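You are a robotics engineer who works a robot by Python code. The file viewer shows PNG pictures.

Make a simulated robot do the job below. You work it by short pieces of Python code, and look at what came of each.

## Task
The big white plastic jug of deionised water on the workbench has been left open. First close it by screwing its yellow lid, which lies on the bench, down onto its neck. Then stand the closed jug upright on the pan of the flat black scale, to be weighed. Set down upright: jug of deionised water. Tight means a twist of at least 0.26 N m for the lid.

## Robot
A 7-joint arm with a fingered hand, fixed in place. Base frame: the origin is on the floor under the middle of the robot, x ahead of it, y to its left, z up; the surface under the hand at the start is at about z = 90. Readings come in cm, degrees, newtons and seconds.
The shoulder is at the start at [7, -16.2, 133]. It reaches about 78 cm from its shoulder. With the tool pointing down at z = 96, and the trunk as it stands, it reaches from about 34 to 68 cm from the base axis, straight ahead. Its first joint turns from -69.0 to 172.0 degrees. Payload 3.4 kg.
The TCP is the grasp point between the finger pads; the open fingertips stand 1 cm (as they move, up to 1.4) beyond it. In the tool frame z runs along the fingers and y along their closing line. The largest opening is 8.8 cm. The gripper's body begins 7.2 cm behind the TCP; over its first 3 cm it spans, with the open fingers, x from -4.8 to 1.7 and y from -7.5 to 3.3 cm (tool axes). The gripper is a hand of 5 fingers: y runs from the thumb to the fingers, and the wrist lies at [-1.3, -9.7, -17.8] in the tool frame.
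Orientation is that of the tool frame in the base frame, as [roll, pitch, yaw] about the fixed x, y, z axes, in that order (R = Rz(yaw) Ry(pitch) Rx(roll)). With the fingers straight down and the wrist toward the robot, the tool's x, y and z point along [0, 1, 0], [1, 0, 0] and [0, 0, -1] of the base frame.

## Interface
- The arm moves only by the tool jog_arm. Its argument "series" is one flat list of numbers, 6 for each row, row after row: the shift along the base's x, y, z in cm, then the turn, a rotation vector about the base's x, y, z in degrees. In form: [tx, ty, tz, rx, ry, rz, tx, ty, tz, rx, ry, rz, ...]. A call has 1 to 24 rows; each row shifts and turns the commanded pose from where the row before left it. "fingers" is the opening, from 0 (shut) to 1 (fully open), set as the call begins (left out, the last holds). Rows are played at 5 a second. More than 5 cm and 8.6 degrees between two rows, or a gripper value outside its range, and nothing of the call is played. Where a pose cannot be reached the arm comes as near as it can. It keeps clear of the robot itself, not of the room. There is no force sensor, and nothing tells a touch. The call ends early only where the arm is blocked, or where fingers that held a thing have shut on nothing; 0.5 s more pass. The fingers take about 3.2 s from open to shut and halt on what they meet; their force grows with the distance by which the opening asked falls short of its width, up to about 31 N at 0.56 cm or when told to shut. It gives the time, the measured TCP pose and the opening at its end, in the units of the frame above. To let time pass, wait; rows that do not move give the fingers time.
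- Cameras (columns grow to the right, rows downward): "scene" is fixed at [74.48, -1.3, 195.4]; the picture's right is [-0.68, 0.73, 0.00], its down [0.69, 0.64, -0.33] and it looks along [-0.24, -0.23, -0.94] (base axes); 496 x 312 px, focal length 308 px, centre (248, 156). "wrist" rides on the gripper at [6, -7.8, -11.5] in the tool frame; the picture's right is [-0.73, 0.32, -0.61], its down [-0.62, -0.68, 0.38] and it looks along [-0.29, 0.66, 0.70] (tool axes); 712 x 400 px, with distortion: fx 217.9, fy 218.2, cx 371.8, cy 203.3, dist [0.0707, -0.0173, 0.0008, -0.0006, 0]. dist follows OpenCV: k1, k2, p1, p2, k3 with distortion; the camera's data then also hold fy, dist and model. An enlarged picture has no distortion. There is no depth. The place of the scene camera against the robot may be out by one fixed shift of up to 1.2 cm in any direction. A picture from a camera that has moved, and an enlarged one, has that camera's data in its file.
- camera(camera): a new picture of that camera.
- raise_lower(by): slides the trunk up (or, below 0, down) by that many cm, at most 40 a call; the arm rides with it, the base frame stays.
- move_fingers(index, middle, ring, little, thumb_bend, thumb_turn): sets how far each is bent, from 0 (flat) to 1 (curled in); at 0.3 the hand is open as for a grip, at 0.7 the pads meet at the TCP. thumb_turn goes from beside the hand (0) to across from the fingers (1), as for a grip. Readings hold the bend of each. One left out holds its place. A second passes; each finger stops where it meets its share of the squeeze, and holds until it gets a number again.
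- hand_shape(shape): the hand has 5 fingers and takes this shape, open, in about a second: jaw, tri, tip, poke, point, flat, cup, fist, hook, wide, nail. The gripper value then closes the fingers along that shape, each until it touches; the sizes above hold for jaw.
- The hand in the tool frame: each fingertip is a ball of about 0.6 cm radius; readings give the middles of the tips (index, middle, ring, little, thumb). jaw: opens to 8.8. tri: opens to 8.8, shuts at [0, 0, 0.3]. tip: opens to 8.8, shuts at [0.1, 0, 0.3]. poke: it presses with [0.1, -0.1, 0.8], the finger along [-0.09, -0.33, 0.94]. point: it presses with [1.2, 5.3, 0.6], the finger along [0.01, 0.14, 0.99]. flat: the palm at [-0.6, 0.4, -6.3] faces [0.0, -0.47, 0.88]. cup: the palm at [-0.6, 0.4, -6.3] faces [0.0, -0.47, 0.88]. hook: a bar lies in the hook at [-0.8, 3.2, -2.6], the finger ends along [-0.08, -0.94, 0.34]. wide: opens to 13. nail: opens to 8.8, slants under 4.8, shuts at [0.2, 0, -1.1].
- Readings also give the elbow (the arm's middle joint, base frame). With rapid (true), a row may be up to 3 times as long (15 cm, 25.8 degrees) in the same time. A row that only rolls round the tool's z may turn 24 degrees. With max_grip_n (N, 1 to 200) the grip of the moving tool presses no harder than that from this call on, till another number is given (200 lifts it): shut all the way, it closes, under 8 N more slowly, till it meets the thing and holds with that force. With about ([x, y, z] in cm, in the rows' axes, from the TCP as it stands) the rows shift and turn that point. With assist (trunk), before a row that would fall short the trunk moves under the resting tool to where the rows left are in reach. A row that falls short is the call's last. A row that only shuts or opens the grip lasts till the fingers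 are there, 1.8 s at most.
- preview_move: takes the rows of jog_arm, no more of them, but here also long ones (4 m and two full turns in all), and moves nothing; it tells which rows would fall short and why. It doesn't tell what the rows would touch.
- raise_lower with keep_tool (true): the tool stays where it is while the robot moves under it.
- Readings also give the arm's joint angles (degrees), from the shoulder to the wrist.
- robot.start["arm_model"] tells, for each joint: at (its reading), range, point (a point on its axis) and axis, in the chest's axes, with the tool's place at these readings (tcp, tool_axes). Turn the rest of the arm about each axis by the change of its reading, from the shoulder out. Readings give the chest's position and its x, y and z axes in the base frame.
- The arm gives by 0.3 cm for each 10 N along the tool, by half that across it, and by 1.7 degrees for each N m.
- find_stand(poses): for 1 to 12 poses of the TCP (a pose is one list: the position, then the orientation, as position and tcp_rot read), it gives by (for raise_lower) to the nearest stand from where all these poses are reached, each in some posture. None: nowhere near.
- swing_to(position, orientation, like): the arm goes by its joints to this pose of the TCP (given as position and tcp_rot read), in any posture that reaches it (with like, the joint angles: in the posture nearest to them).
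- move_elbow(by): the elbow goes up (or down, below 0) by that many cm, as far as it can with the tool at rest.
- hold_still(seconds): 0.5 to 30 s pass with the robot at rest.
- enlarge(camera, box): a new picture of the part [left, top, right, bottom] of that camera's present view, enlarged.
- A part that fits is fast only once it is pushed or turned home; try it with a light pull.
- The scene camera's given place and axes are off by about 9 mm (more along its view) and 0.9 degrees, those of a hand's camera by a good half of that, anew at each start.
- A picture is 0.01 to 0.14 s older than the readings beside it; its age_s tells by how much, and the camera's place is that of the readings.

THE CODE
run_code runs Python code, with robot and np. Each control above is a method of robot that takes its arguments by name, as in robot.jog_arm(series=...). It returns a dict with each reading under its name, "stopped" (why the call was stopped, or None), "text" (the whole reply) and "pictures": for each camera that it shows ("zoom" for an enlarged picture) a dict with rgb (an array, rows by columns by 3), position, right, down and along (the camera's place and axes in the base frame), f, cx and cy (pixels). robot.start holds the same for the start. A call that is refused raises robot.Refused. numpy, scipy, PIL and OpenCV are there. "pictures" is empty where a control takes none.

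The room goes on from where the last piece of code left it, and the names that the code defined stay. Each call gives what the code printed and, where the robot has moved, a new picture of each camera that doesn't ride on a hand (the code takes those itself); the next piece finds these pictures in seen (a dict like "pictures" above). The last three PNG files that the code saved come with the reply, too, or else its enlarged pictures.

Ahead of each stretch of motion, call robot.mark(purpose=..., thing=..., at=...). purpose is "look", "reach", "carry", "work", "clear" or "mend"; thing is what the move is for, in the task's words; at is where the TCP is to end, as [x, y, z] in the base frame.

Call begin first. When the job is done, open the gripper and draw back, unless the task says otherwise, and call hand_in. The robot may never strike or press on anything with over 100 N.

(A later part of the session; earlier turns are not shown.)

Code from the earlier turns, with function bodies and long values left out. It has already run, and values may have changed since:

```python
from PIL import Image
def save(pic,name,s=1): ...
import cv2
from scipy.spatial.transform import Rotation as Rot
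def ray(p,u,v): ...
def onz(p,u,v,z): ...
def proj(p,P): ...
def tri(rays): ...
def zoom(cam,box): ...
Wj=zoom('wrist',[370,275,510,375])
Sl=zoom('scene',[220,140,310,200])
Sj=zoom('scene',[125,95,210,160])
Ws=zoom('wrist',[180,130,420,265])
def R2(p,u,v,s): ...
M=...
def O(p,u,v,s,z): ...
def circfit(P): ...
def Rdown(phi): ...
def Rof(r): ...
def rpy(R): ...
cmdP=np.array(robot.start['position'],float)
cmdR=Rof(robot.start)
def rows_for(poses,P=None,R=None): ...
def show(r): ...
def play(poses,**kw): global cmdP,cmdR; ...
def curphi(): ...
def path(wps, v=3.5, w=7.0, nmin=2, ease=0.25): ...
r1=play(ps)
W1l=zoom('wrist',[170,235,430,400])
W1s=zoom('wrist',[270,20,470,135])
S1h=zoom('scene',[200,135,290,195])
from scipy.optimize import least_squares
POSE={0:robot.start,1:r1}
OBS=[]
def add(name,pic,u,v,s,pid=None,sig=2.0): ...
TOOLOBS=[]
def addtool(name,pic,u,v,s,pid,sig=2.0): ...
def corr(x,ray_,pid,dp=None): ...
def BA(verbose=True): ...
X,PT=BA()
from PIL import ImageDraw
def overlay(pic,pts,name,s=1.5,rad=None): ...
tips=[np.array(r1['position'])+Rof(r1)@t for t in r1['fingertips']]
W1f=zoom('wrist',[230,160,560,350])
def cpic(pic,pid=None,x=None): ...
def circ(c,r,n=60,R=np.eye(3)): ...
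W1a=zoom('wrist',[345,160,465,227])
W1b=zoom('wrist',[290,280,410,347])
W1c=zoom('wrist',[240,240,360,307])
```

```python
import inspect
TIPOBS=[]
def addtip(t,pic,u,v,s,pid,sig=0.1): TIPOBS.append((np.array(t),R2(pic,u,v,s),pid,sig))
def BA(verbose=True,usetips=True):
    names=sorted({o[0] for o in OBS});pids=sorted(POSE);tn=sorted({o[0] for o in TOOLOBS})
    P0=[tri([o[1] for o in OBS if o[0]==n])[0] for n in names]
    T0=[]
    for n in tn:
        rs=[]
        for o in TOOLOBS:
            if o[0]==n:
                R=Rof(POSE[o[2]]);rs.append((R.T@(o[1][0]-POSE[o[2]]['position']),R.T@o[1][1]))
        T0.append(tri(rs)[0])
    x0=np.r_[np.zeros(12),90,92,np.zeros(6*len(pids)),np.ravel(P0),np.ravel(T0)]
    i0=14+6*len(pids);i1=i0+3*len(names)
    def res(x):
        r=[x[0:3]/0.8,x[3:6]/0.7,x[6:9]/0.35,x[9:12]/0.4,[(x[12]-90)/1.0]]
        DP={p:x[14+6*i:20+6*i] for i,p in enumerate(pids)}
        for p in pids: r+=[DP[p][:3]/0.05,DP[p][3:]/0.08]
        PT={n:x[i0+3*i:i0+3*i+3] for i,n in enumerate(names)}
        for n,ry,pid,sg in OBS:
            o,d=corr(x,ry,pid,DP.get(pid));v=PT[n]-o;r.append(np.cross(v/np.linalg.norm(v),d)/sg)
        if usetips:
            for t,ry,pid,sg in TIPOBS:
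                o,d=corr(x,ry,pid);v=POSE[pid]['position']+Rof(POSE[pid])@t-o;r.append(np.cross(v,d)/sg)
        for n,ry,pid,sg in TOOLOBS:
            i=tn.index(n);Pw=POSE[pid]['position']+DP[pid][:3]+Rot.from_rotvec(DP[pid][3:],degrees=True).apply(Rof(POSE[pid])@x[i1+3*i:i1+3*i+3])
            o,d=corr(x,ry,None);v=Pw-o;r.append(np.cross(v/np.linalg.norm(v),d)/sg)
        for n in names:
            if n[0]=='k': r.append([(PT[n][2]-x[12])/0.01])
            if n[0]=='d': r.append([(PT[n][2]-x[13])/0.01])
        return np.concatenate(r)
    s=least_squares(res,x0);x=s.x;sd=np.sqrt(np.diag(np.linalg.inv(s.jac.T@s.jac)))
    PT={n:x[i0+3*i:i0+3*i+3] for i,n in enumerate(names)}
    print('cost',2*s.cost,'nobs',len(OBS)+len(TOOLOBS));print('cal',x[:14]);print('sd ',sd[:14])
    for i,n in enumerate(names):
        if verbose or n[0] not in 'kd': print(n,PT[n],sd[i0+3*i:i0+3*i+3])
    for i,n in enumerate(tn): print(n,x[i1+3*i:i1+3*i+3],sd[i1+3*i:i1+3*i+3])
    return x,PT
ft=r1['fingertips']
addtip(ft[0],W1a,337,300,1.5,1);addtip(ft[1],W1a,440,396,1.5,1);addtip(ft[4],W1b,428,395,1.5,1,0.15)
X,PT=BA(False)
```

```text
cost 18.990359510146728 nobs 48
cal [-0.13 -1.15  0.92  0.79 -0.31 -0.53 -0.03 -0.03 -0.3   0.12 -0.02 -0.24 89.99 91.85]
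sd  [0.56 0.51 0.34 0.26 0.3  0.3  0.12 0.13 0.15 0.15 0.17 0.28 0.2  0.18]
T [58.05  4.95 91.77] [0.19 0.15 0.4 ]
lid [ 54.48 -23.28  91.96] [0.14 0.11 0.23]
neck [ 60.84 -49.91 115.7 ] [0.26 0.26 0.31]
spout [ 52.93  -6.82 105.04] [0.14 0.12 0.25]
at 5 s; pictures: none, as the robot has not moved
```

```python
robot.mark(purpose='reach',thing='yellow lid',at=[54.45,-23.33,91.8])
r2=play(path([[54.45,-23.33,91.8,55]],v=2.2,ease=0.3),fingers=0.74)
print(r2['fingertips'],r2['bend'])
POSE[2]=r2
W2=robot.camera(camera='wrist')['pictures']['wrist'];save(W2,'a.png',1.5)
W2z=zoom('wrist',[230,180,490,326])
tips=[np.array(r2['position'])+Rof(r2)@r2['fingertips'][i] for i in (0,1,4)]
overlay(cpic(W2z,2),circ(PT['lid'],2.3)+circ(PT['lid']-[0,0,2],2.3)+tips,'b.png',1.5)
```

```text
t 7.0 pos [54.44, -23.03, 92.0] dP [-0.01  0.3   0.2 ] dR [-0.02  0.14 -0.3 ] w 6.48 stopped None
   q [68.2, 47.2, -102.6, 66.3, 125.5, -31.7, -61.5] elbow [28.2, -36.97, 123.93] chest [0.11, -0.24, 133.01]
[[0.74, 3.81, 0.28], [-0.71, 3.82, 0.31], [-2.02, -0.51, -4.57], [-3.16, -0.7, -5.21], [0.04, -3.94, 0.32]] [0.4, 0.4, 0.95, 0.96, 0.41, 0.99]
at 7 s; pictures: scene, a.png, b.png
```

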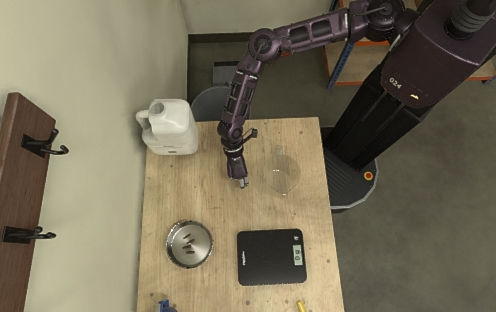

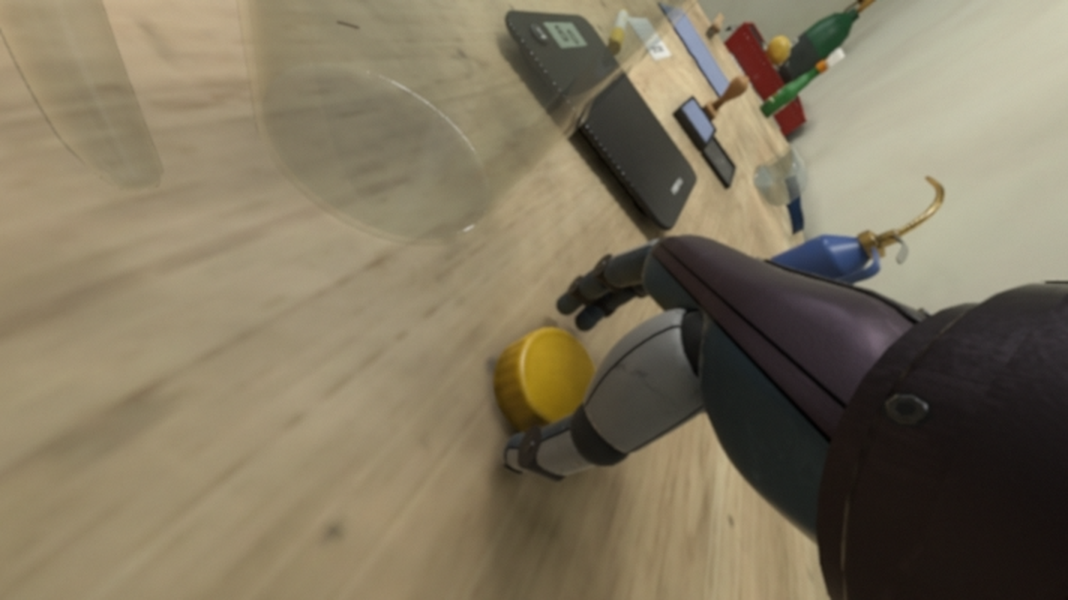

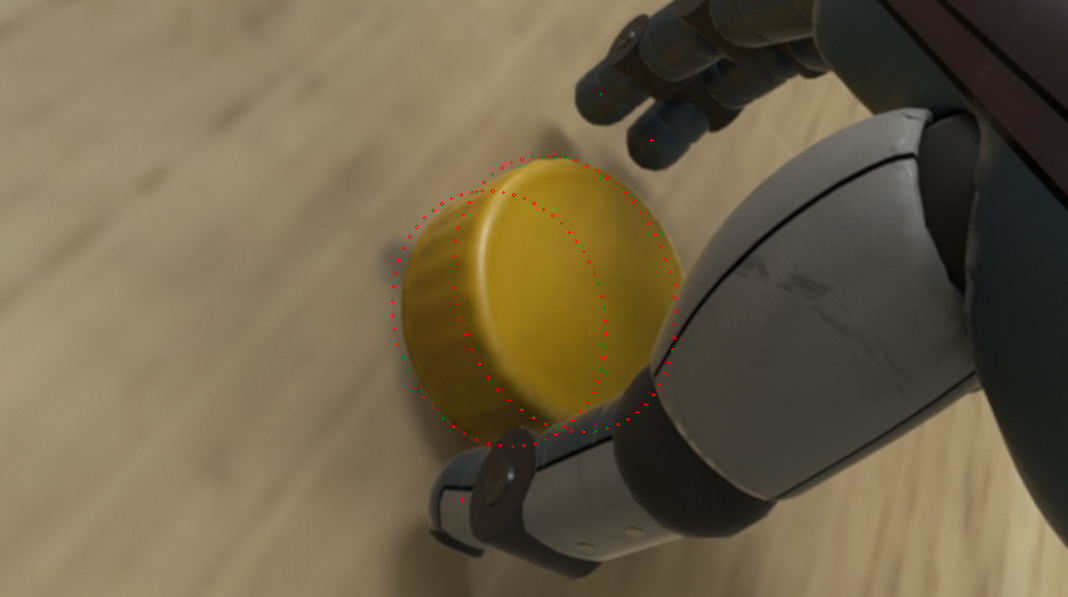

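```python
W2k=zoom('wrist',[180,215,510,400]);save(W2k,'a.png',1.5)
W2s=zoom('wrist',[320,0,480,90]);save(W2s,'b.png',1.5)
S2h=zoom('scene',[205,125,305,195]);save(S2h,'c.png',2)
```

```text
at 7 s; pictures: a.png, b.png, c.png
```

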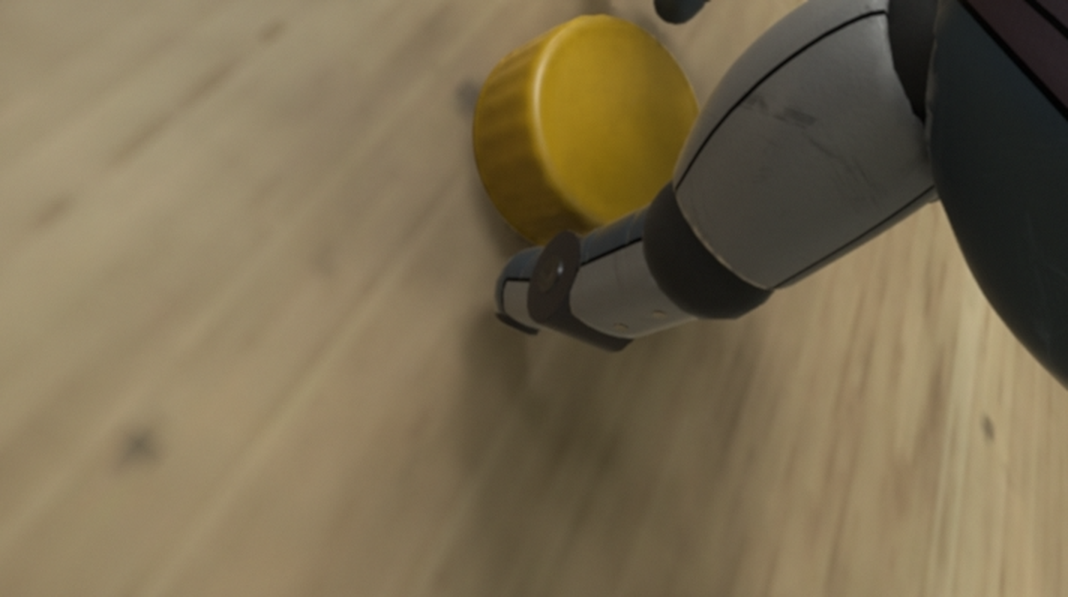

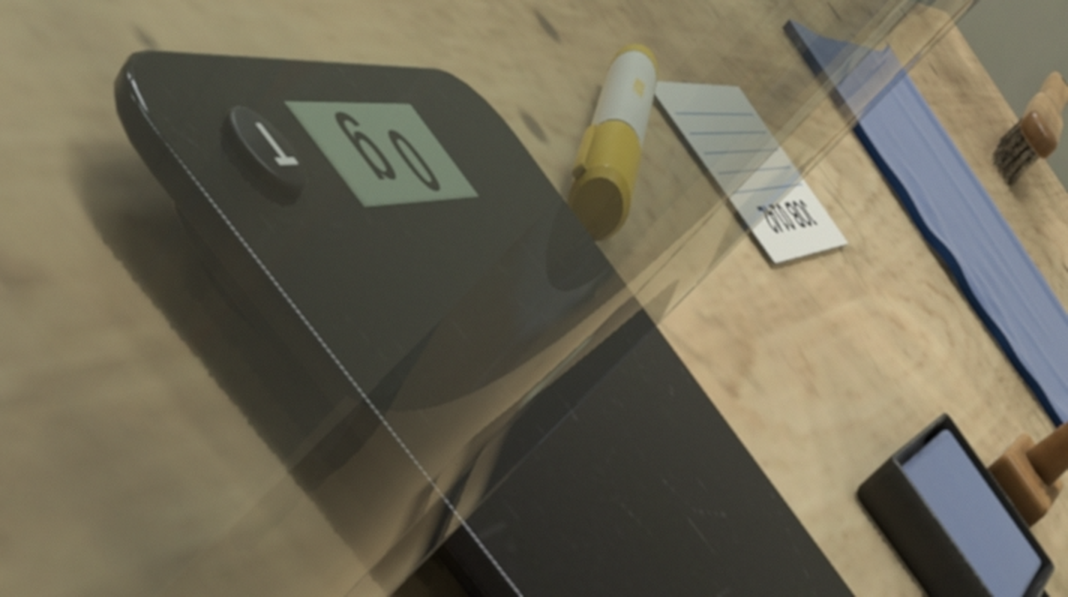

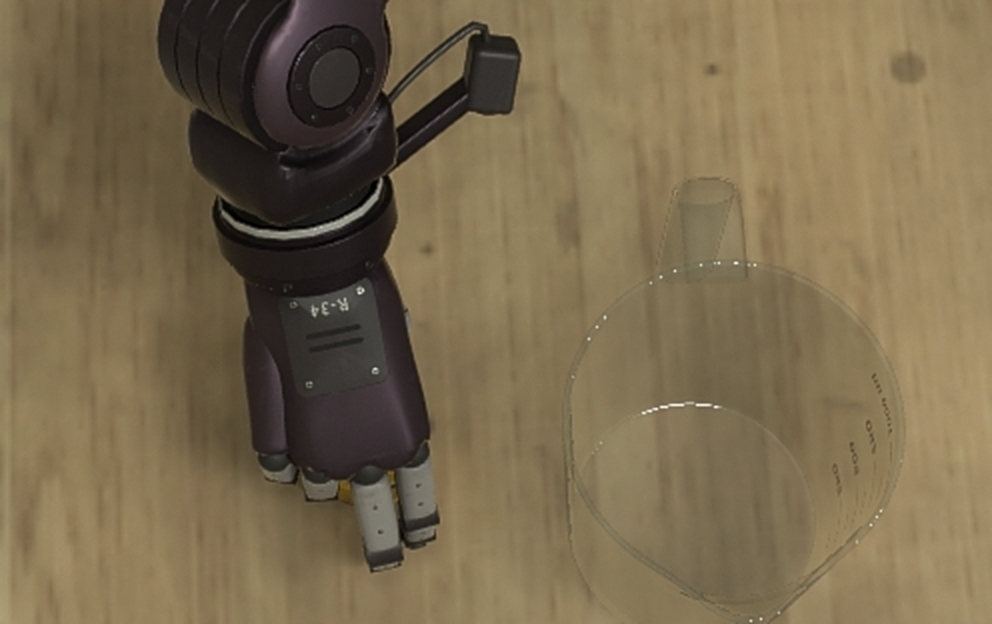

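```python
add('k11',W2k,138,445,1.5,2,3);add('k12',W2k,988,428,1.5,2);add('k12',W1l,892,372,1.5,1)
for k,u,v in [('d1',364,207),('d2',286,101),('d3',411,103),('d4',479,197),('k8',533,125),('k10',546,25)]: add(k,W2s,u,v,1.5,2)
X,PT=BA(False)
def yellow_edge(pic):
    hsv=cv2.cvtColor(pic['rgb'].astype(np.uint8),cv2.COLOR_RGB2HSV)
    m=((hsv[...,1]>150)&(hsv[...,0]>15)&(hsv[...,0]<35)&(hsv[...,2]>50)).astype(np.uint8)
    m=cv2.morphologyEx(m,cv2.MORPH_CLOSE,np.ones((9,9),np.uint8))
    c=max(cv2.findContours(m,cv2.RETR_EXTERNAL,cv2.CHAIN_APPROX_NONE)[0],key=len)[:,0].astype(float)
    return c
from scipy.spatial import ConvexHull
def lidmodel(c,R,r,h,b=0.22):
    # c: centre of the top, R[:,2]: up
    pts=circ(c-R[:,2]*h,r,72,R)
    for a in (0,30,60,90):
        pts+=circ(c-R[:,2]*b*(1-np.sin(np.radians(a))),r-b*(1-np.cos(np.radians(a))),72,R)
    return np.array(pts)
def hull_d(pic,pts,e):
    H=ConvexHull(proj(pic,pts)).equations
    return (e@H[:,:2].T+H[:,2]).max(1)
e1=yellow_edge(W1c)[::3];e2=yellow_edge(W2z)[::3]
e2=e2[hull_d(cpic(W2z,2),lidmodel(PT['lid'],np.eye(3),2.3,2),e2)>-8]
p1,p2=cpic(W1c,1),cpic(W2z,2)
f=lambda x:np.r_[hull_d(p1,lidmodel(x[:3],np.eye(3),x[3],x[4]),e1),hull_d(p2,lidmodel(x[:3],np.eye(3),x[3],x[4]),e2)]
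s=least_squares(f,np.r_[PT['lid'],2.3,2.0],loss='cauchy',f_scale=1.0,diff_step=1e-5);print(s.x,np.median(np.abs(s.fun)))
LIDFIT=s.x
print('in tool',Rof(r2).T@(s.x[:3]-r2['position']))
```

```text
cost 22.040086185622897 nobs 57
cal [-0.15 -1.14  0.93  0.76 -0.35 -0.51 -0.02 -0.04 -0.28  0.07 -0.09 -0.27 90.   91.85]
sd  [0.55 0.51 0.31 0.26 0.29 0.29 0.12 0.13 0.14 0.12 0.15 0.27 0.17 0.15]
T [58.1   4.9  91.77] [0.18 0.14 0.39]
lid [ 54.53 -23.32  91.96] [0.14 0.1  0.22]
neck [ 60.89 -49.92 115.77] [0.26 0.24 0.3 ]
spout [ 52.98  -6.86 105.04] [0.13 0.11 0.25]
[ 54.43 -23.27  92.3    2.32   2.08] 0.8476833841785378
in tool [-0.13 -0.2  -0.3 ]
at 7 s; pictures: none, as the robot has not moved
```

```python
robot.mark(purpose='reach',thing='yellow lid',at=[54.48,-23.3,91.3])
tp=np.array([54.48,-23.5,91.2])
r3=play([(cmdP+(tp-cmdP)*0.7,cmdR),(tp,cmdR),(tp,cmdR),(tp,cmdR),(tp,cmdR)],fingers=0.0,max_grip_n=15)
print(r3['text'])
POSE[3]=r3
W3z=zoom('wrist',[260,190,460,326])
tips=[np.array(r3['position'])+Rof(r3)@r3['fingertips'][i] for i in (0,1,4)]
overlay(cpic(W3z,3),list(lidmodel(LIDFIT[:3],np.eye(3),2.32,2.08)[:144])+tips,'b.png',1.5)
```

```text
t 8.5 pos [54.55, -23.25, 91.34] dP [0.07 0.25 0.14] dR [-0.02  0.14 -0.3 ] w 3.98 stopped None
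   q [66.7, 46.3, -101.1, 63.8, 126.4, -32.6, -63.8] elbow [28.19, -36.76, 123.34] chest [0.12, -0.23, 133.01]
t: 8.5
position: [54.55, -23.25, 91.34]
tcp_rot: [-179.9, -0.1, 144.7]
gripper_width: 3.98
shape: tri
bend: [0.52, 0.52, 0.97, 0.98, 0.52, 1.0]
fingertips: [[0.68, 2.49, 0.24], [-0.69, 2.42, 0.29], [-2.12, -0.58, -4.89], [-2.99, -0.75, -5.39], [-0.04, -2.84, 0.26]]
joint angles: [66.7, 46.3, -101.1, 63.8, 126.4, -32.6, -63.8]
elbow: [28.19, -36.76, 123.34]
joints allow a turn about the tool's z of: [10.0, -40.0]
trunk travel left (down, up): [-81.6, 12.4]
chest position: [0.12, -0.23, 133.01]
chest axes: [[1.0, 0.0, -0.0009], [0.0, 1.0, 0.002], [0.0009, -0.002, 1.0]]
at 9 s; pictures: scene, b.png
```

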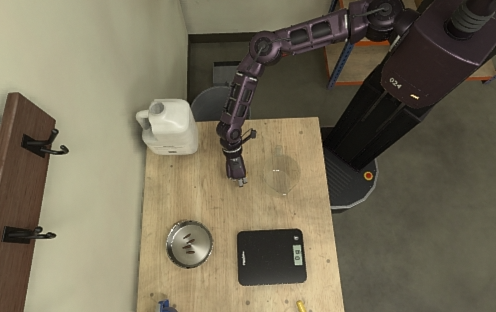

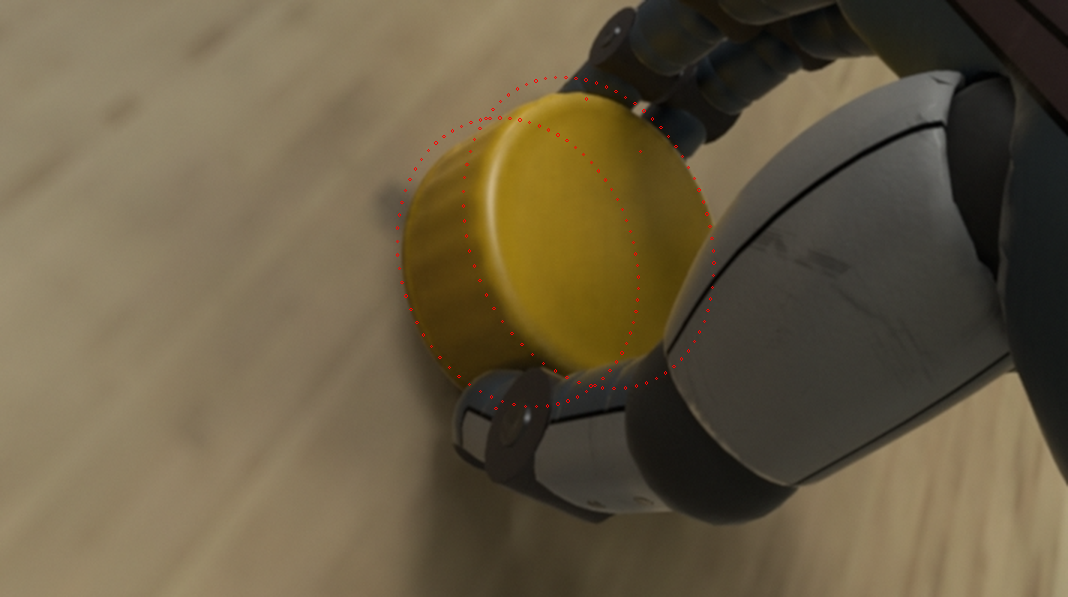

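```python
for ph0 in (25,20,15,10):
    ps=path([[54.6,-23.8,97,55],[55.5,-27,111,46],[58,-38,120.5,28],[60.9,-49.9,121,ph0]],v=4.2)
    n=len(ps);ps=ps+[([60.9,-49.9,116.3],Rdown(ph0))]
    print(ph0,n,robot.preview_move(series=rows_for(ps))['text'].split('\n')[0])
for ph1 in (-80,-84,-88):
    ps=[([55.5,-27,111],Rdown(46)),([58,-38,120.5],Rdown(28)),([60.9,-49.9,121],Rdown(10)),([60.9,-49.9,116.3],Rdown(10))]+[([60.9,-49.9,116.0],Rdown(a)) for a in np.linspace(0,ph1,12)]
    print(ph1,robot.preview_move(series=rows_for(ps))['text'].split('\n')[0])
```

```text
25 16 would fall short: row 14, 15, 16 (row 14: the arm is stretched; short by 1.5 cm and 0.0 degrees; no clear posture reaches the last pose from here; it does with the tool turned by [-10.0, -28.0, 0.0] degrees about the base axes; with assist the robot looks for a place from which the rows are in reach)
20 16 would fall short: row 14, 15, 16 (row 14: the arm is stretched; short by 0.7 cm and 0.0 degrees; no clear posture reaches the last pose from here; it does with the tool turned by [-13.0, -27.0, 0.0] degrees about the base axes; with assist the robot looks for a place from which the rows are in reach)
15 16 would fall short: row 15 (row 15: the arm is stretched; short by 1.4 cm and 1.0 degrees; no clear posture reaches the last pose from here; it does with the tool turned by [-15.0, -26.0, 0.0] degrees about the base axes; with assist the robot looks for a place from which the rows are in reach)
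10 16 would fall short: row 15 (row 15: the arm is stretched; short by 0.4 cm and 1.0 degrees; another posture of the arm reaches the last pose; with assist the robot looks for a place from which the rows are in reach)
-80 would fall short: row 3 (row 3: the arm is stretched; short by 0.5 cm and 1.0 degrees; another posture of the arm reaches the last pose; with assist the robot looks for a place from which the rows are in reach)
-84 would fall short: row 3 (row 3: the arm is stretched; short by 0.5 cm and 1.0 degrees; another posture of the arm reaches the last pose; with assist the robot looks for a place from which the rows are in reach)
-88 would fall short: row 3 (row 3: the arm is stretched; short by 0.5 cm and 1.0 degrees; another posture of the arm reaches the last pose; with assist the robot looks for a place from which the rows are in reach)
at 9 s; pictures: scene
```

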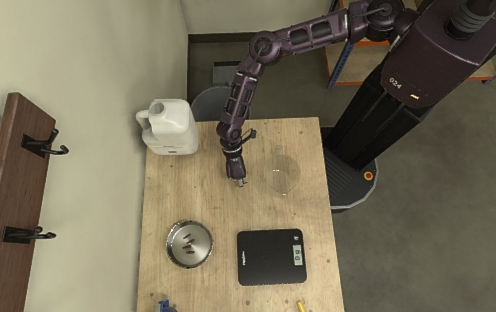

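```python
AM=robot.start['arm_model']
AX=np.array(AM['axis']);AX/=np.linalg.norm(AX,axis=1)[:,None];AP=np.array(AM['point']);Q0=np.array(AM['at']);RG=np.array(AM['range'])
def fk(q,cz=133.0,allp=False):
    R=np.eye(3);t=np.zeros(3);pts=[];axs=[]
    for i in range(7):
        pts.append(R@AP[i]+t);axs.append(R@AX[i])
        Ri=Rot.from_rotvec(AX[i]*(q[i]-Q0[i]),degrees=True).as_matrix()
        t=t+R@(AP[i]-Ri@AP[i]);R=R@Ri
    c=np.array([0.1,-0.22,cz])
    P=R@np.array(AM['tcp'])+t+c;RR=R@np.array(AM['tool_axes']).T
    return (P,RR,np.array(pts)+c,np.array(axs)) if allp else (P,RR)
print(fk(r3['joint angles'])[0],r3['position'])
def ik(P,R,q0,cz=133.0):
    def f(q):
        p,r=fk(q,cz);return np.r_[p-P,Rot.from_matrix(r@R.T).as_rotvec(degrees=True)*0.3,(q-q0)*0.002]
    s=least_squares(f,np.clip(q0,RG[:,0]+.1,RG[:,1]-.1),bounds=(RG[:,0],RG[:,1]));return s.x,np.linalg.norm(s.fun[:6])
q=np.array(r1['joint angles'])
for a in [8,5,2,0,-10,-25,-40,-55,-70,-76,-80,-84]:
    q,e=ik(np.array([60.9,-49.9,116]),Rdown(a),q);print(a,q.round(0),round(e,2))
for ph0 in (5,2):
    ps=path([[54.6,-23.8,97,55],[55.5,-27,111,44],[58,-38,120.5,22],[60.9,-49.9,121,ph0]],v=4.2)
    n=len(ps);ps=ps+[([60.9,-49.9,116.3],Rdown(a)) for a in (ph0,-30,-60,-76,-80,-84)]
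    print(ph0,n,robot.preview_move(series=rows_for(ps))['text'].split('\n')[0])
```

```text
[ 54.5  -23.26  91.51] [54.55, -23.25, 91.34]
8 [  92.   45. -101.   13.  126.  -62.  -47.] 0.08
5 [  94.   49. -104.   23.  123.  -58.  -38.] 0.0
2 [  96.   52. -106.   29.  120.  -55.  -31.] 0.0
0 [  97.   53. -108.   32.  119.  -53.  -27.] 0.0
-10 [ 101.   55. -114.   42.  110.  -48.   -7.] 0.0
-25 [ 105.   55. -122.   50.   96.  -46.   22.] 0.0
-40 [ 108.   52. -127.   52.   87.  -50.   46.] 0.0
-55 [ 107.   48. -131.   49.   84.  -57.   63.] 0.0
-70 [ 105.   42. -131.   41.   85.  -64.   74.] 0.0
-76 [ 103.   39. -131.   36.   87.  -68.   77.] 0.0
-80 [ 101.   37. -131.   31.   88.  -70.   78.] 0.0
-84 [  98.   33. -130.   23.   89.  -72.   77.] 0.0
5 16 every row is in reach
2 16 every row is in reach
at 9 s; pictures: scene
```

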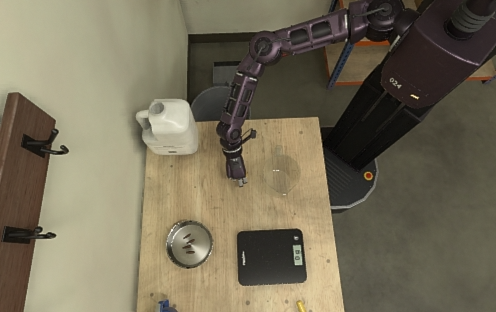

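```python
robot.mark(purpose='carry',thing='yellow lid',at=[60.9,-49.9,116.8])
r4=play(path([[54.6,-23.8,97,55],[55.5,-27,111,44],[58,-38,120.5,22],[60.9,-49.9,121,2]],v=4.0))
print(r4['text']);POSE[4]=r4
W4=robot.camera(camera='wrist')['pictures']['wrist'];save(W4,'a.png',1.5)
W4z=zoom('wrist',[260,195,440,315]);save(W4z,'b.png',1.5)
S4=zoom('scene',[115,70,205,127]);save(S4,'c.png',2)
```

```text
t 12.1 pos [60.93, -49.96, 121.01] dP [ 0.03 -0.06  0.01] dR [ 0.21 -0.19 -0.1 ] w 3.75 stopped None
   q [102.9, 50.9, -108.0, 28.9, 117.9, -59.8, -29.1] elbow [28.3, -38.36, 137.03] chest [0.14, -0.29, 132.99]
t: 12.1
position: [60.93, -49.96, 121.01]
tcp_rot: [179.8, -0.2, 91.9]
gripper_width: 3.75
shape: tri
bend: [0.53, 0.53, 1.0, 1.0, 0.55, 1.0]
fingertips: [[0.75, 2.47, 0.27], [-0.84, 2.55, 0.31], [-2.09, -0.37, -5.5], [-3.1, -0.53, -5.88], [-0.04, -2.84, 0.26]]
joint angles: [102.9, 50.9, -108.0, 28.9, 117.9, -59.8, -29.1]
elbow: [28.3, -38.36, 137.03]
joints allow a turn about the tool's z of: [80.0, 0.0]
trunk travel left (down, up): [-81.6, 12.4]
chest position: [0.14, -0.29, 132.99]
chest axes: [[1.0, 0.0, -0.001], [0.0, 1.0, 0.0024], [0.001, -0.0024, 1.0]]
at 12 s; pictures: scene, a.png, b.png, c.png
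```

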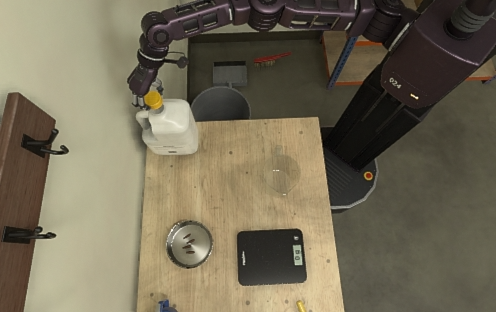

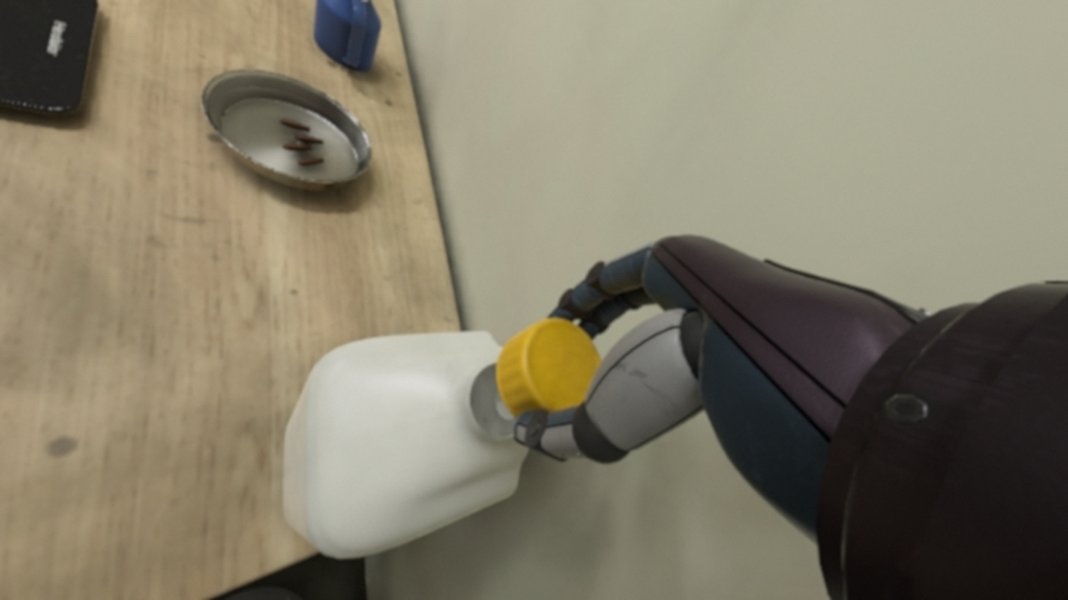

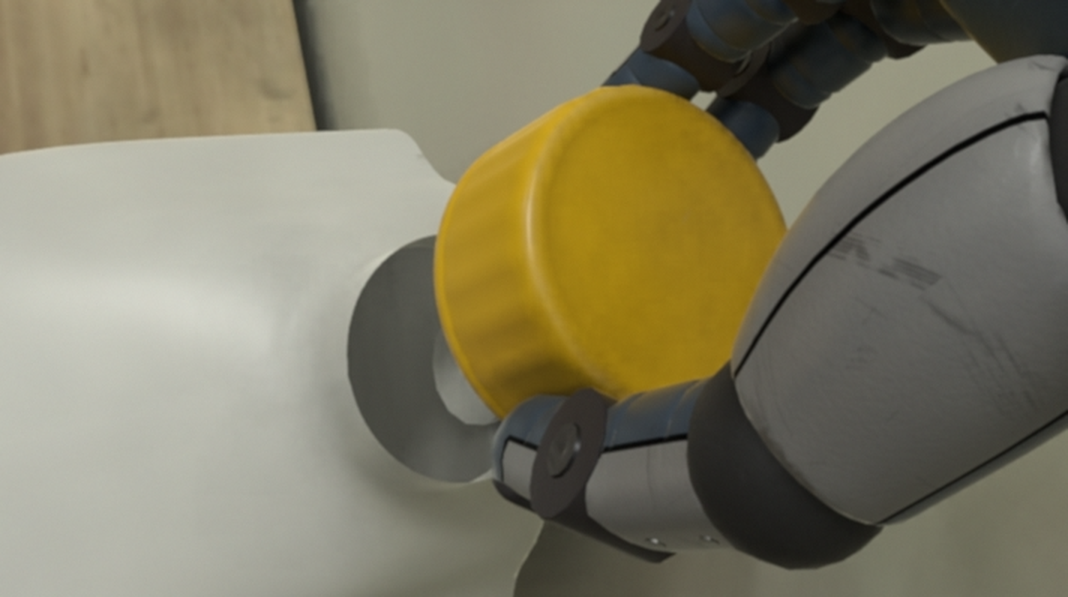

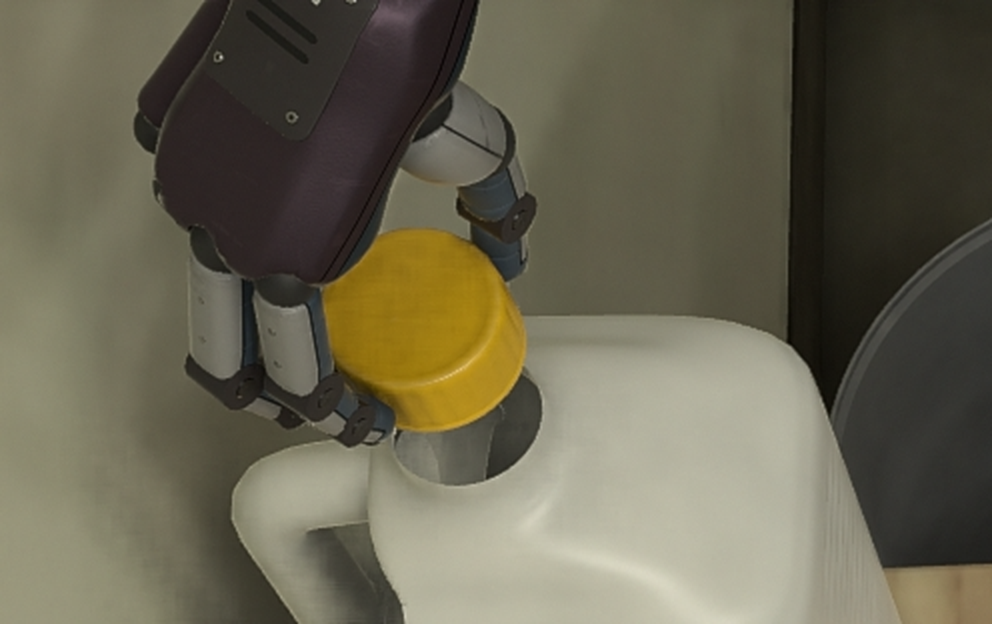

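```python
add('k7',W4,62,446,1.5,4,1.5);add('k12',W4,294,292,1.5,4,1.0)
for n,u,v in [('C',349,207),('D',436,189)]: addtool(n,S1h,u,v,2,1)
for n,u,v in [('C',309,385),('D',376,371)]: addtool(n,S2h,u,v,2,2)
for n,u,v in [('C',218,57),('D',292,118)]: addtool(n,S4,u,v,2,4)
X,PT=BA(False)
def px(l,s): return (np.array(l,float)+.5)/s-.5
def circ_d(pic,c,r,e): return hull_d(pic,np.array(circ(c,r,120)),e)
neckobs=[(Sj,None,px([(333,135),(345,168),(385,186),(430,174),(460,140),(466,115),(455,84),(425,65)],2)),
 (S4,None,px([(393,440),(405,468),(450,486),(500,474),(533,443),(543,410),(530,374)],2)),
 (W4z,4,px([(432,236),(400,247),(370,276),(353,310),(347,355),(353,395),(375,438),(405,466),(440,481),(470,482)],1.5)),
 (Wj,0,px([(748,258),(748,290),(757,325),(775,352),(790,357),(803,335),(803,305),(790,270),(765,244)],1.5))]
def fitneck():
    f=lambda x:np.concatenate([circ_d(cpic(p,i),x[:3],x[3],e) for p,i,e in neckobs])
    s=least_squares(f,np.r_[PT['neck'],2.05],diff_step=1e-5);print('neck',s.x,s.fun.round(1));return s.x
NECK=fitneck()
def tiltR(a): return Rot.from_rotvec([a[0],a[1],0],degrees=True).as_matrix()
def fitlid(views,c0,r=None,h=None):
    E=[(cpic(p,i),yellow_edge(p)[::2]) for p,i in views]
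    def un(x): return x[:3],tiltR(x[3:5]-10),(x[5] if r is None else r),(x[6] if h is None else h)
    x=np.r_[c0,10,10,2.3,2.05]
    for it,(thr,fs) in enumerate([(-1e9,3),(-4,1),(-2,0.7)]):
        EE=[(p,e[hull_d(p,lidmodel(*un(x)),e)>thr]) for p,e in E]
        f=lambda x:np.concatenate([hull_d(p,lidmodel(*un(x)),e)+0.5 for p,e in EE]+[(x[5:]-[2.3,2.05])*0.01])
        s=least_squares(f,x,loss='cauchy',f_scale=fs,diff_step=1e-5);x=s.x
    c,R,rr,hh=un(x);print('lid top',c,'tilt',x[3:5]-10,'r,h',round(rr,2),round(hh,2),'bottom',c-R[:,2]*hh,'res',np.median(np.abs(s.fun)).round(2))
    return c,R,rr,hh
L=fitlid([(W4z,4),(S4,None)],np.array(r4['position'])+[0,0,0.9])
print('bottom in tool',Rof(r4).T@(L[0]-L[1][:,2]*L[3]-r4['position']))
overlay(cpic(W4z,4),list(lidmodel(*L)[:144])+circ(NECK[:3],NECK[3]),'a.png',1.5)
overlay(cpic(S4),list(lidmodel(*L)[:144])+circ(NECK[:3],NECK[3]),'b.png',2)
```

```text
cost 26.359550129368085 nobs 65
cal [-0.08 -1.16  1.12  0.75 -0.32 -0.61  0.03 -0.09 -0.35  0.07 -0.02 -0.14 90.   91.87]
sd  [0.35 0.42 0.27 0.21 0.18 0.18 0.09 0.11 0.12 0.1  0.14 0.16 0.16 0.14]
T [58.1   4.93 91.77] [0.16 0.14 0.38]
lid [ 54.47 -23.34  91.97] [0.12 0.09 0.21]
neck [ 60.79 -50.06 115.71] [0.13 0.21 0.27]
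spout [ 52.94  -6.84 105.03] [0.12 0.11 0.23]
C [-2.33  0.01 -9.34] [0.09 0.11 0.31]
D [ 0.12  0.01 -9.36] [0.09 0.11 0.31]
neck [ 60.81 -50.44 115.46   2.07] [-4.2 -0.3  2.   2.2  2.2  2.7  2.   0.1 -3.3  1.   2.4  2.7  3.   2.7  0.5 -0.3 -0.4 -1.7 -2.1 -2.5 -1.9 -1.1 -0.1  1.3  2.   1.7 -1.  -1.4 -1.9
 -1.9 -0.5  0.8  0.6  3. ]
lid top [ 60.25 -49.37 122.48] tilt [ -7.2  -15.18] r,h 1.91 3.46 bottom [ 61.15 -49.8  119.17] res 1.12
bottom in tool [0.15 0.22 1.84]
at 12 s; pictures: a.png, b.png
```

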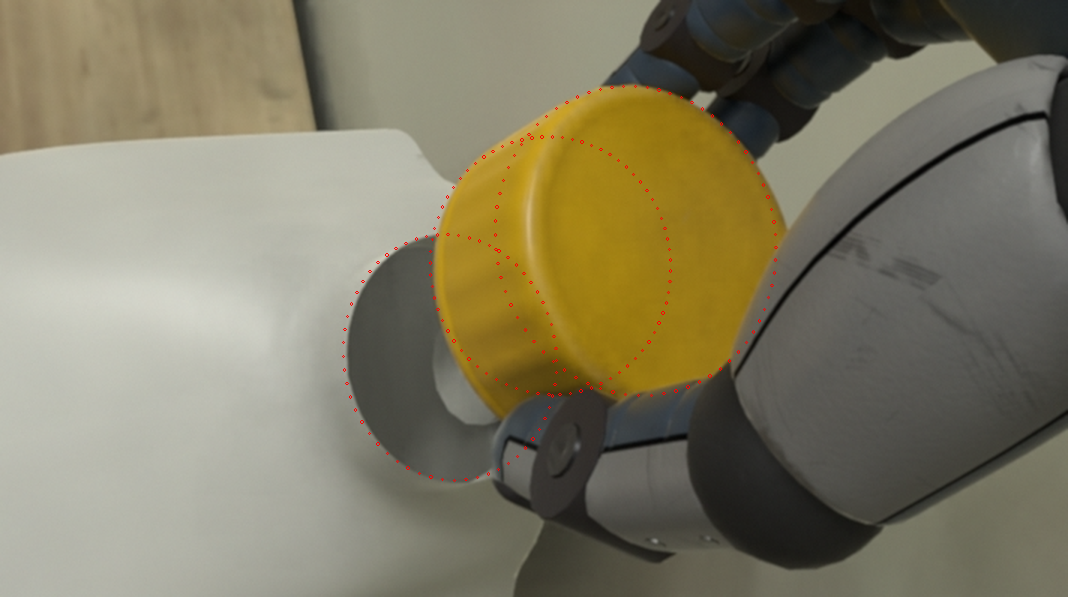

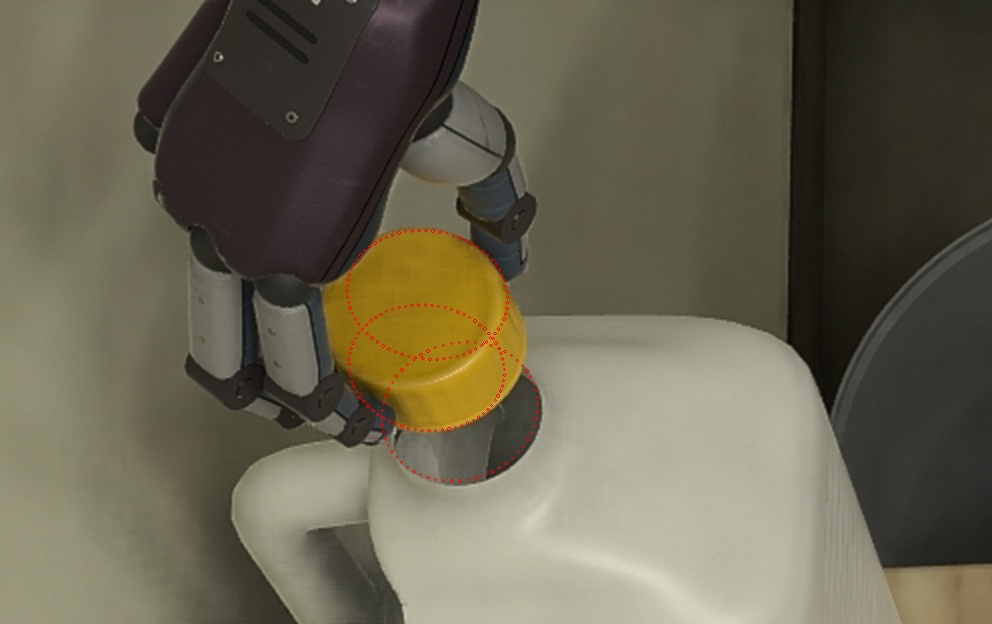

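```python
def free_edge(pic,s,drop):
    e=yellow_edge(pic);E=(e+.5)*s-.5
    keep=np.ones(len(e),bool)
    for (a,b,c,d) in drop: keep&=~((E[:,0]>a)&(E[:,0]<c)&(E[:,1]>b)&(E[:,1]<d))
    return e[keep]
eW=free_edge(W4z,1.5,[(495,222,900,600)])[::6]
eS=free_edge(S4,2,[(0,0,385,600),(0,380,402,600)])[::4]
eW3=free_edge(W3z,1.5,[(460,222,900,600)])[::6]
def shifted(p,d): q=dict(p);q['cx']=p['cx']+d[0]*p['f']/95;q['cy']=p['cy']+d[1]*p['f']/95;return q
def joint(rh=None):
    def f(x):
        x=x-10
        c=np.array(r4['position'])+x[:3];R=tiltR(x[3:5]);n=np.array([60.8,-50.3,115.5])+x[7:10]
        m=lidmodel(c,R,x[5],x[6]);pS=shifted(cpic(S4),x[11:13]);pJ=shifted(cpic(Sj),x[11:13]);pW=cpic(W4z,4)
        return np.r_[hull_d(pW,m,eW)+.5,hull_d(pS,m,eS)+.5,2*circ_d(pJ,n,x[10],neckobs[0][2]),2*circ_d(pS,n,x[10],neckobs[1][2]),2*circ_d(pW,n,x[10],neckobs[2][2]),0.3*circ_d(cpic(Wj,0),n,x[10],neckobs[3][2]),x[11:13]/0.15,(x[5:7]-[2.32,2.08])/(0.03 if rh else 1)]
    s=least_squares(f,10+np.r_[0,0,0.9,0,0,2.32,2.08,0,0,0,2.07,0,0],loss='soft_l1',diff_step=1e-5);x=s.x-10
    c=np.array(r4['position'])+x[:3];R=tiltR(x[3:5]);n=np.array([60.8,-50.3,115.5])+x[7:10]
    print('top',c,'tilt',x[3:5],'rh',x[5:7],'bottom',c-R[:,2]*x[6],'neck',n,x[10].round(2),'shift',x[11:13],'rms',s.fun.std().round(2))
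    return (c,R,x[5],x[6]),np.r_[n,x[10]],x[11:13]
joint();L,NECK,SH=joint(True)
print('bottom in tool',Rof(r4).T@(L[0]-L[1][:,2]*L[3]-r4['position']))
overlay(cpic(W4z,4),list(lidmodel(*L)[:72])+list(lidmodel(*L)[216:288])+circ(NECK[:3],NECK[3]),'a.png',1.5)
overlay(shifted(cpic(S4),SH),list(lidmodel(*L)[:72])+list(lidmodel(*L)[216:288])+circ(NECK[:3],NECK[3]),'b.png',2)
```

```text
top [ 60.79 -50.06 121.84] tilt [-0.23 -1.41] rh [2.32 2.22] bottom [ 60.84 -50.07 119.61] neck [ 60.83 -50.51 115.49] 2.1 shift [0.26 0.15] rms 0.89
top [ 60.77 -50.06 121.82] tilt [-0.55 -1.86] rh [2.33 2.16] bottom [ 60.84 -50.08 119.66] neck [ 60.82 -50.5  115.52] 2.09 shift [0.25 0.17] rms 0.92
bottom in tool [-0.12 -0.1   1.35]
at 12 s; pictures: a.png, b.png
```

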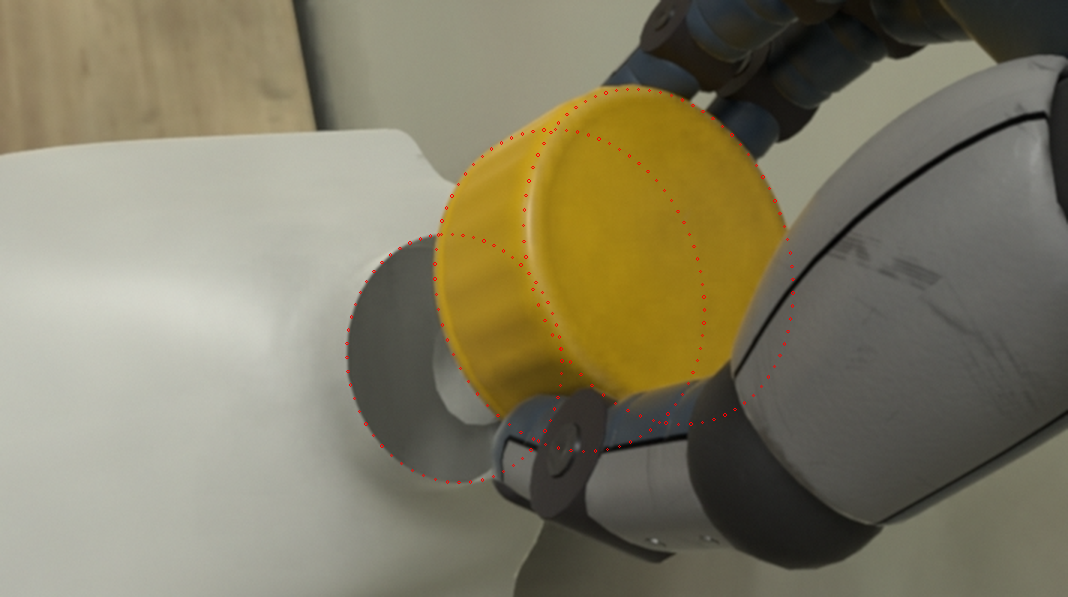

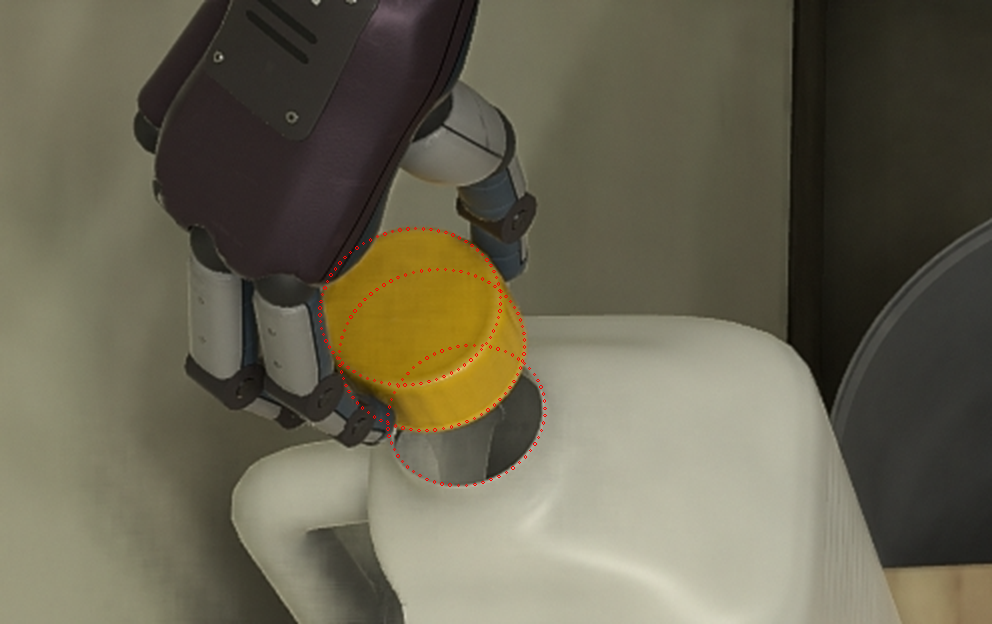

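```python
robot.mark(purpose='carry',thing='yellow lid',at=[60.9,-50.35,116.3])
r5=play(path([[60.89,-50.33,117.3,2]],v=1.3,ease=0.25));POSE[5]=r5
print(r5['fingertips'])
W5z=zoom('wrist',[260,195,440,315]);S5=zoom('scene',[115,70,205,127])
def inhand(r,L0=L,r0=r4):
    T=Rof(r)@Rof(r0).T
    return (np.array(r['position'])+T@(L0[0]-r0['position']),T@L0[1],L0[2],L0[3])
L5=inhand(r5);print(L5[0]-L5[1][:,2]*L5[3])
m=lidmodel(*L5);pts=list(m[:72])+list(m[216:288])+circ(NECK[:3],NECK[3])
overlay(cpic(W5z,5),pts,'a.png',1.5);overlay(shifted(cpic(S5),SH),pts,'b.png',2)
```

```text
t 13.3 pos [60.91, -49.98, 117.6] dP [0.02 0.35 0.3 ] dR [-0.09 -0.2  -0.1 ] w 3.75 stopped None
   q [98.1, 51.9, -106.1, 30.1, 118.2, -56.0, -29.9] elbow [28.33, -38.74, 135.06] chest [0.05, -0.23, 133.0]
[[0.82, 2.37, 0.37], [-0.89, 2.32, 0.37], [-2.09, -0.37, -5.5], [-3.1, -0.53, -5.88], [0.04, -2.9, 0.14]]
[ 60.82 -50.11 116.25]
at 13 s; pictures: scene, a.png, b.png
```

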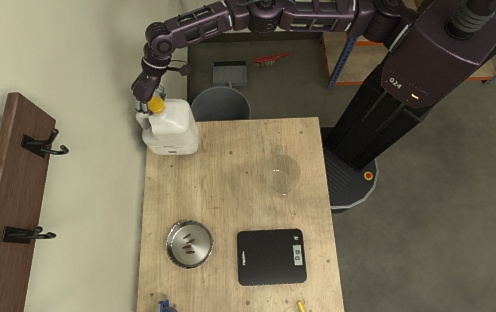

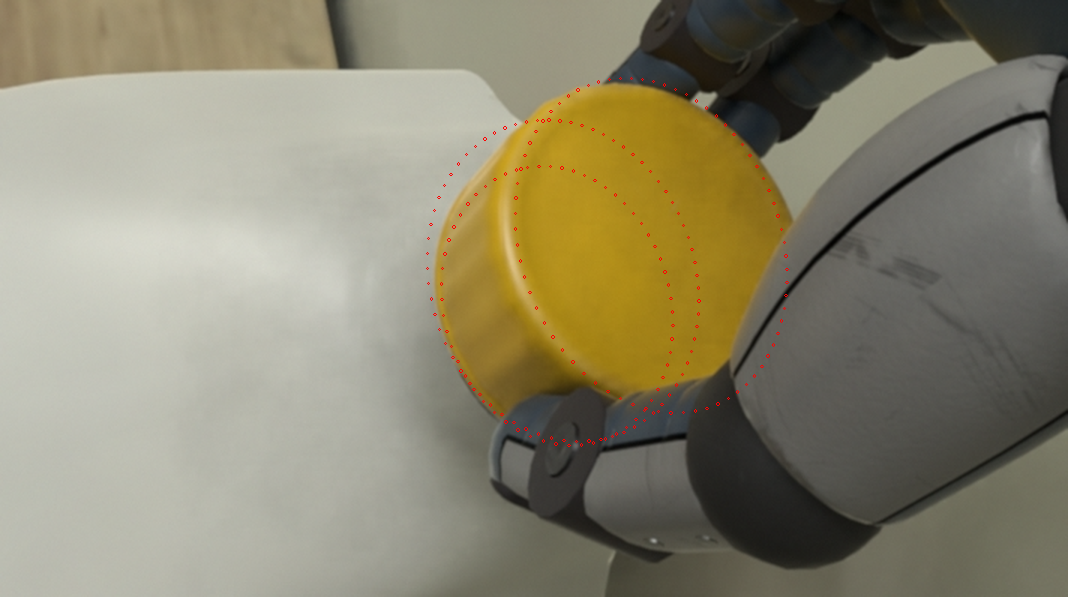

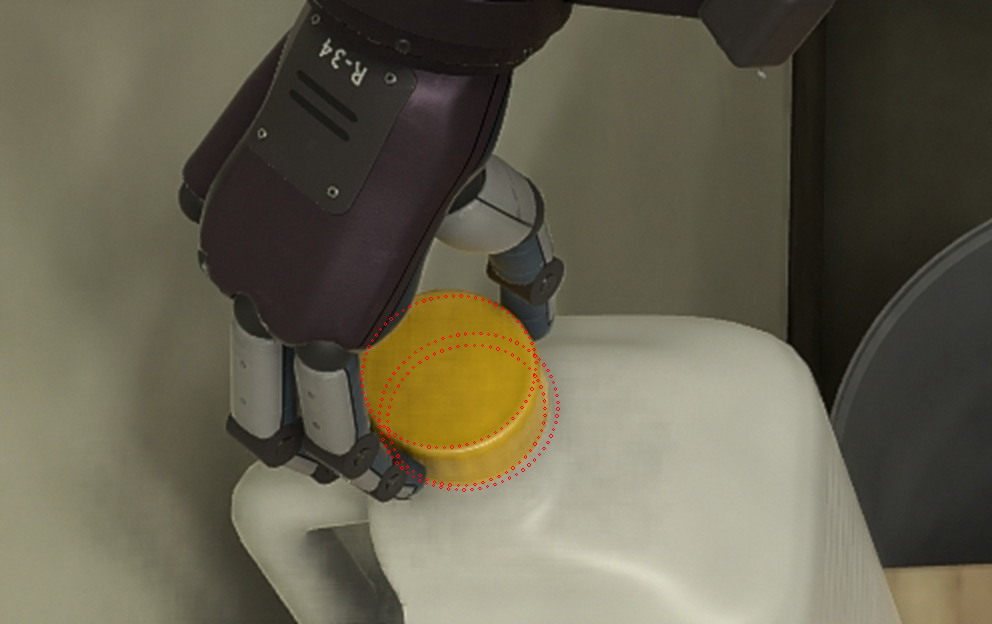

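```python
def fitlid2(views,c0,t0=(0,0),r=2.32,h=2.2):
    def f(x):
        m=lidmodel(x[:3],tiltR(x[3:5]-50),r,h)
        return np.concatenate([hull_d(p,m,e)+.5 for p,e in views])
    s=least_squares(f,np.r_[c0,50+np.array(t0)],loss='soft_l1',diff_step=1e-5);x=s.x;R=tiltR(x[3:5]-50)
    print('top',x[:3],'tilt',x[3:5]-50,'bottom',x[:3]-R[:,2]*h,'med res',np.median(np.abs(s.fun)).round(2))
    return x[:3],R,r,h
eW=free_edge(W5z,1.5,[(495,215,900,600)])[::6]
eS=free_edge(S5,2,[(0,0,425,600),(0,440,445,600)])[::4]
L5=fitlid2([(cpic(W5z,5),eW),(shifted(cpic(S5),SH),eS)],L5[0])
fitlid2([(cpic(W5z,5),eW)],L5[0])
m=lidmodel(*L5);pts=list(m[:72])+list(m[216:288])+circ(NECK[:3],NECK[3])
overlay(cpic(W5z,5),pts,'a.png',1.5)
S5b=zoom('scene',[135,90,180,120]);save(S5b,'b.png',2)
W5b=zoom('wrist',[310,205,420,300]);save(W5b,'c.png',1.5)
```

```text
top [ 60.73 -50.01 118.38] tilt [-13.38  -1.52] bottom [ 60.78 -50.52 116.24] med res 1.05
top [ 60.68 -50.   118.49] tilt [-12.54  -0.17] bottom [ 60.69 -50.47 116.34] med res 0.84
at 13 s; pictures: a.png, b.png, c.png
```

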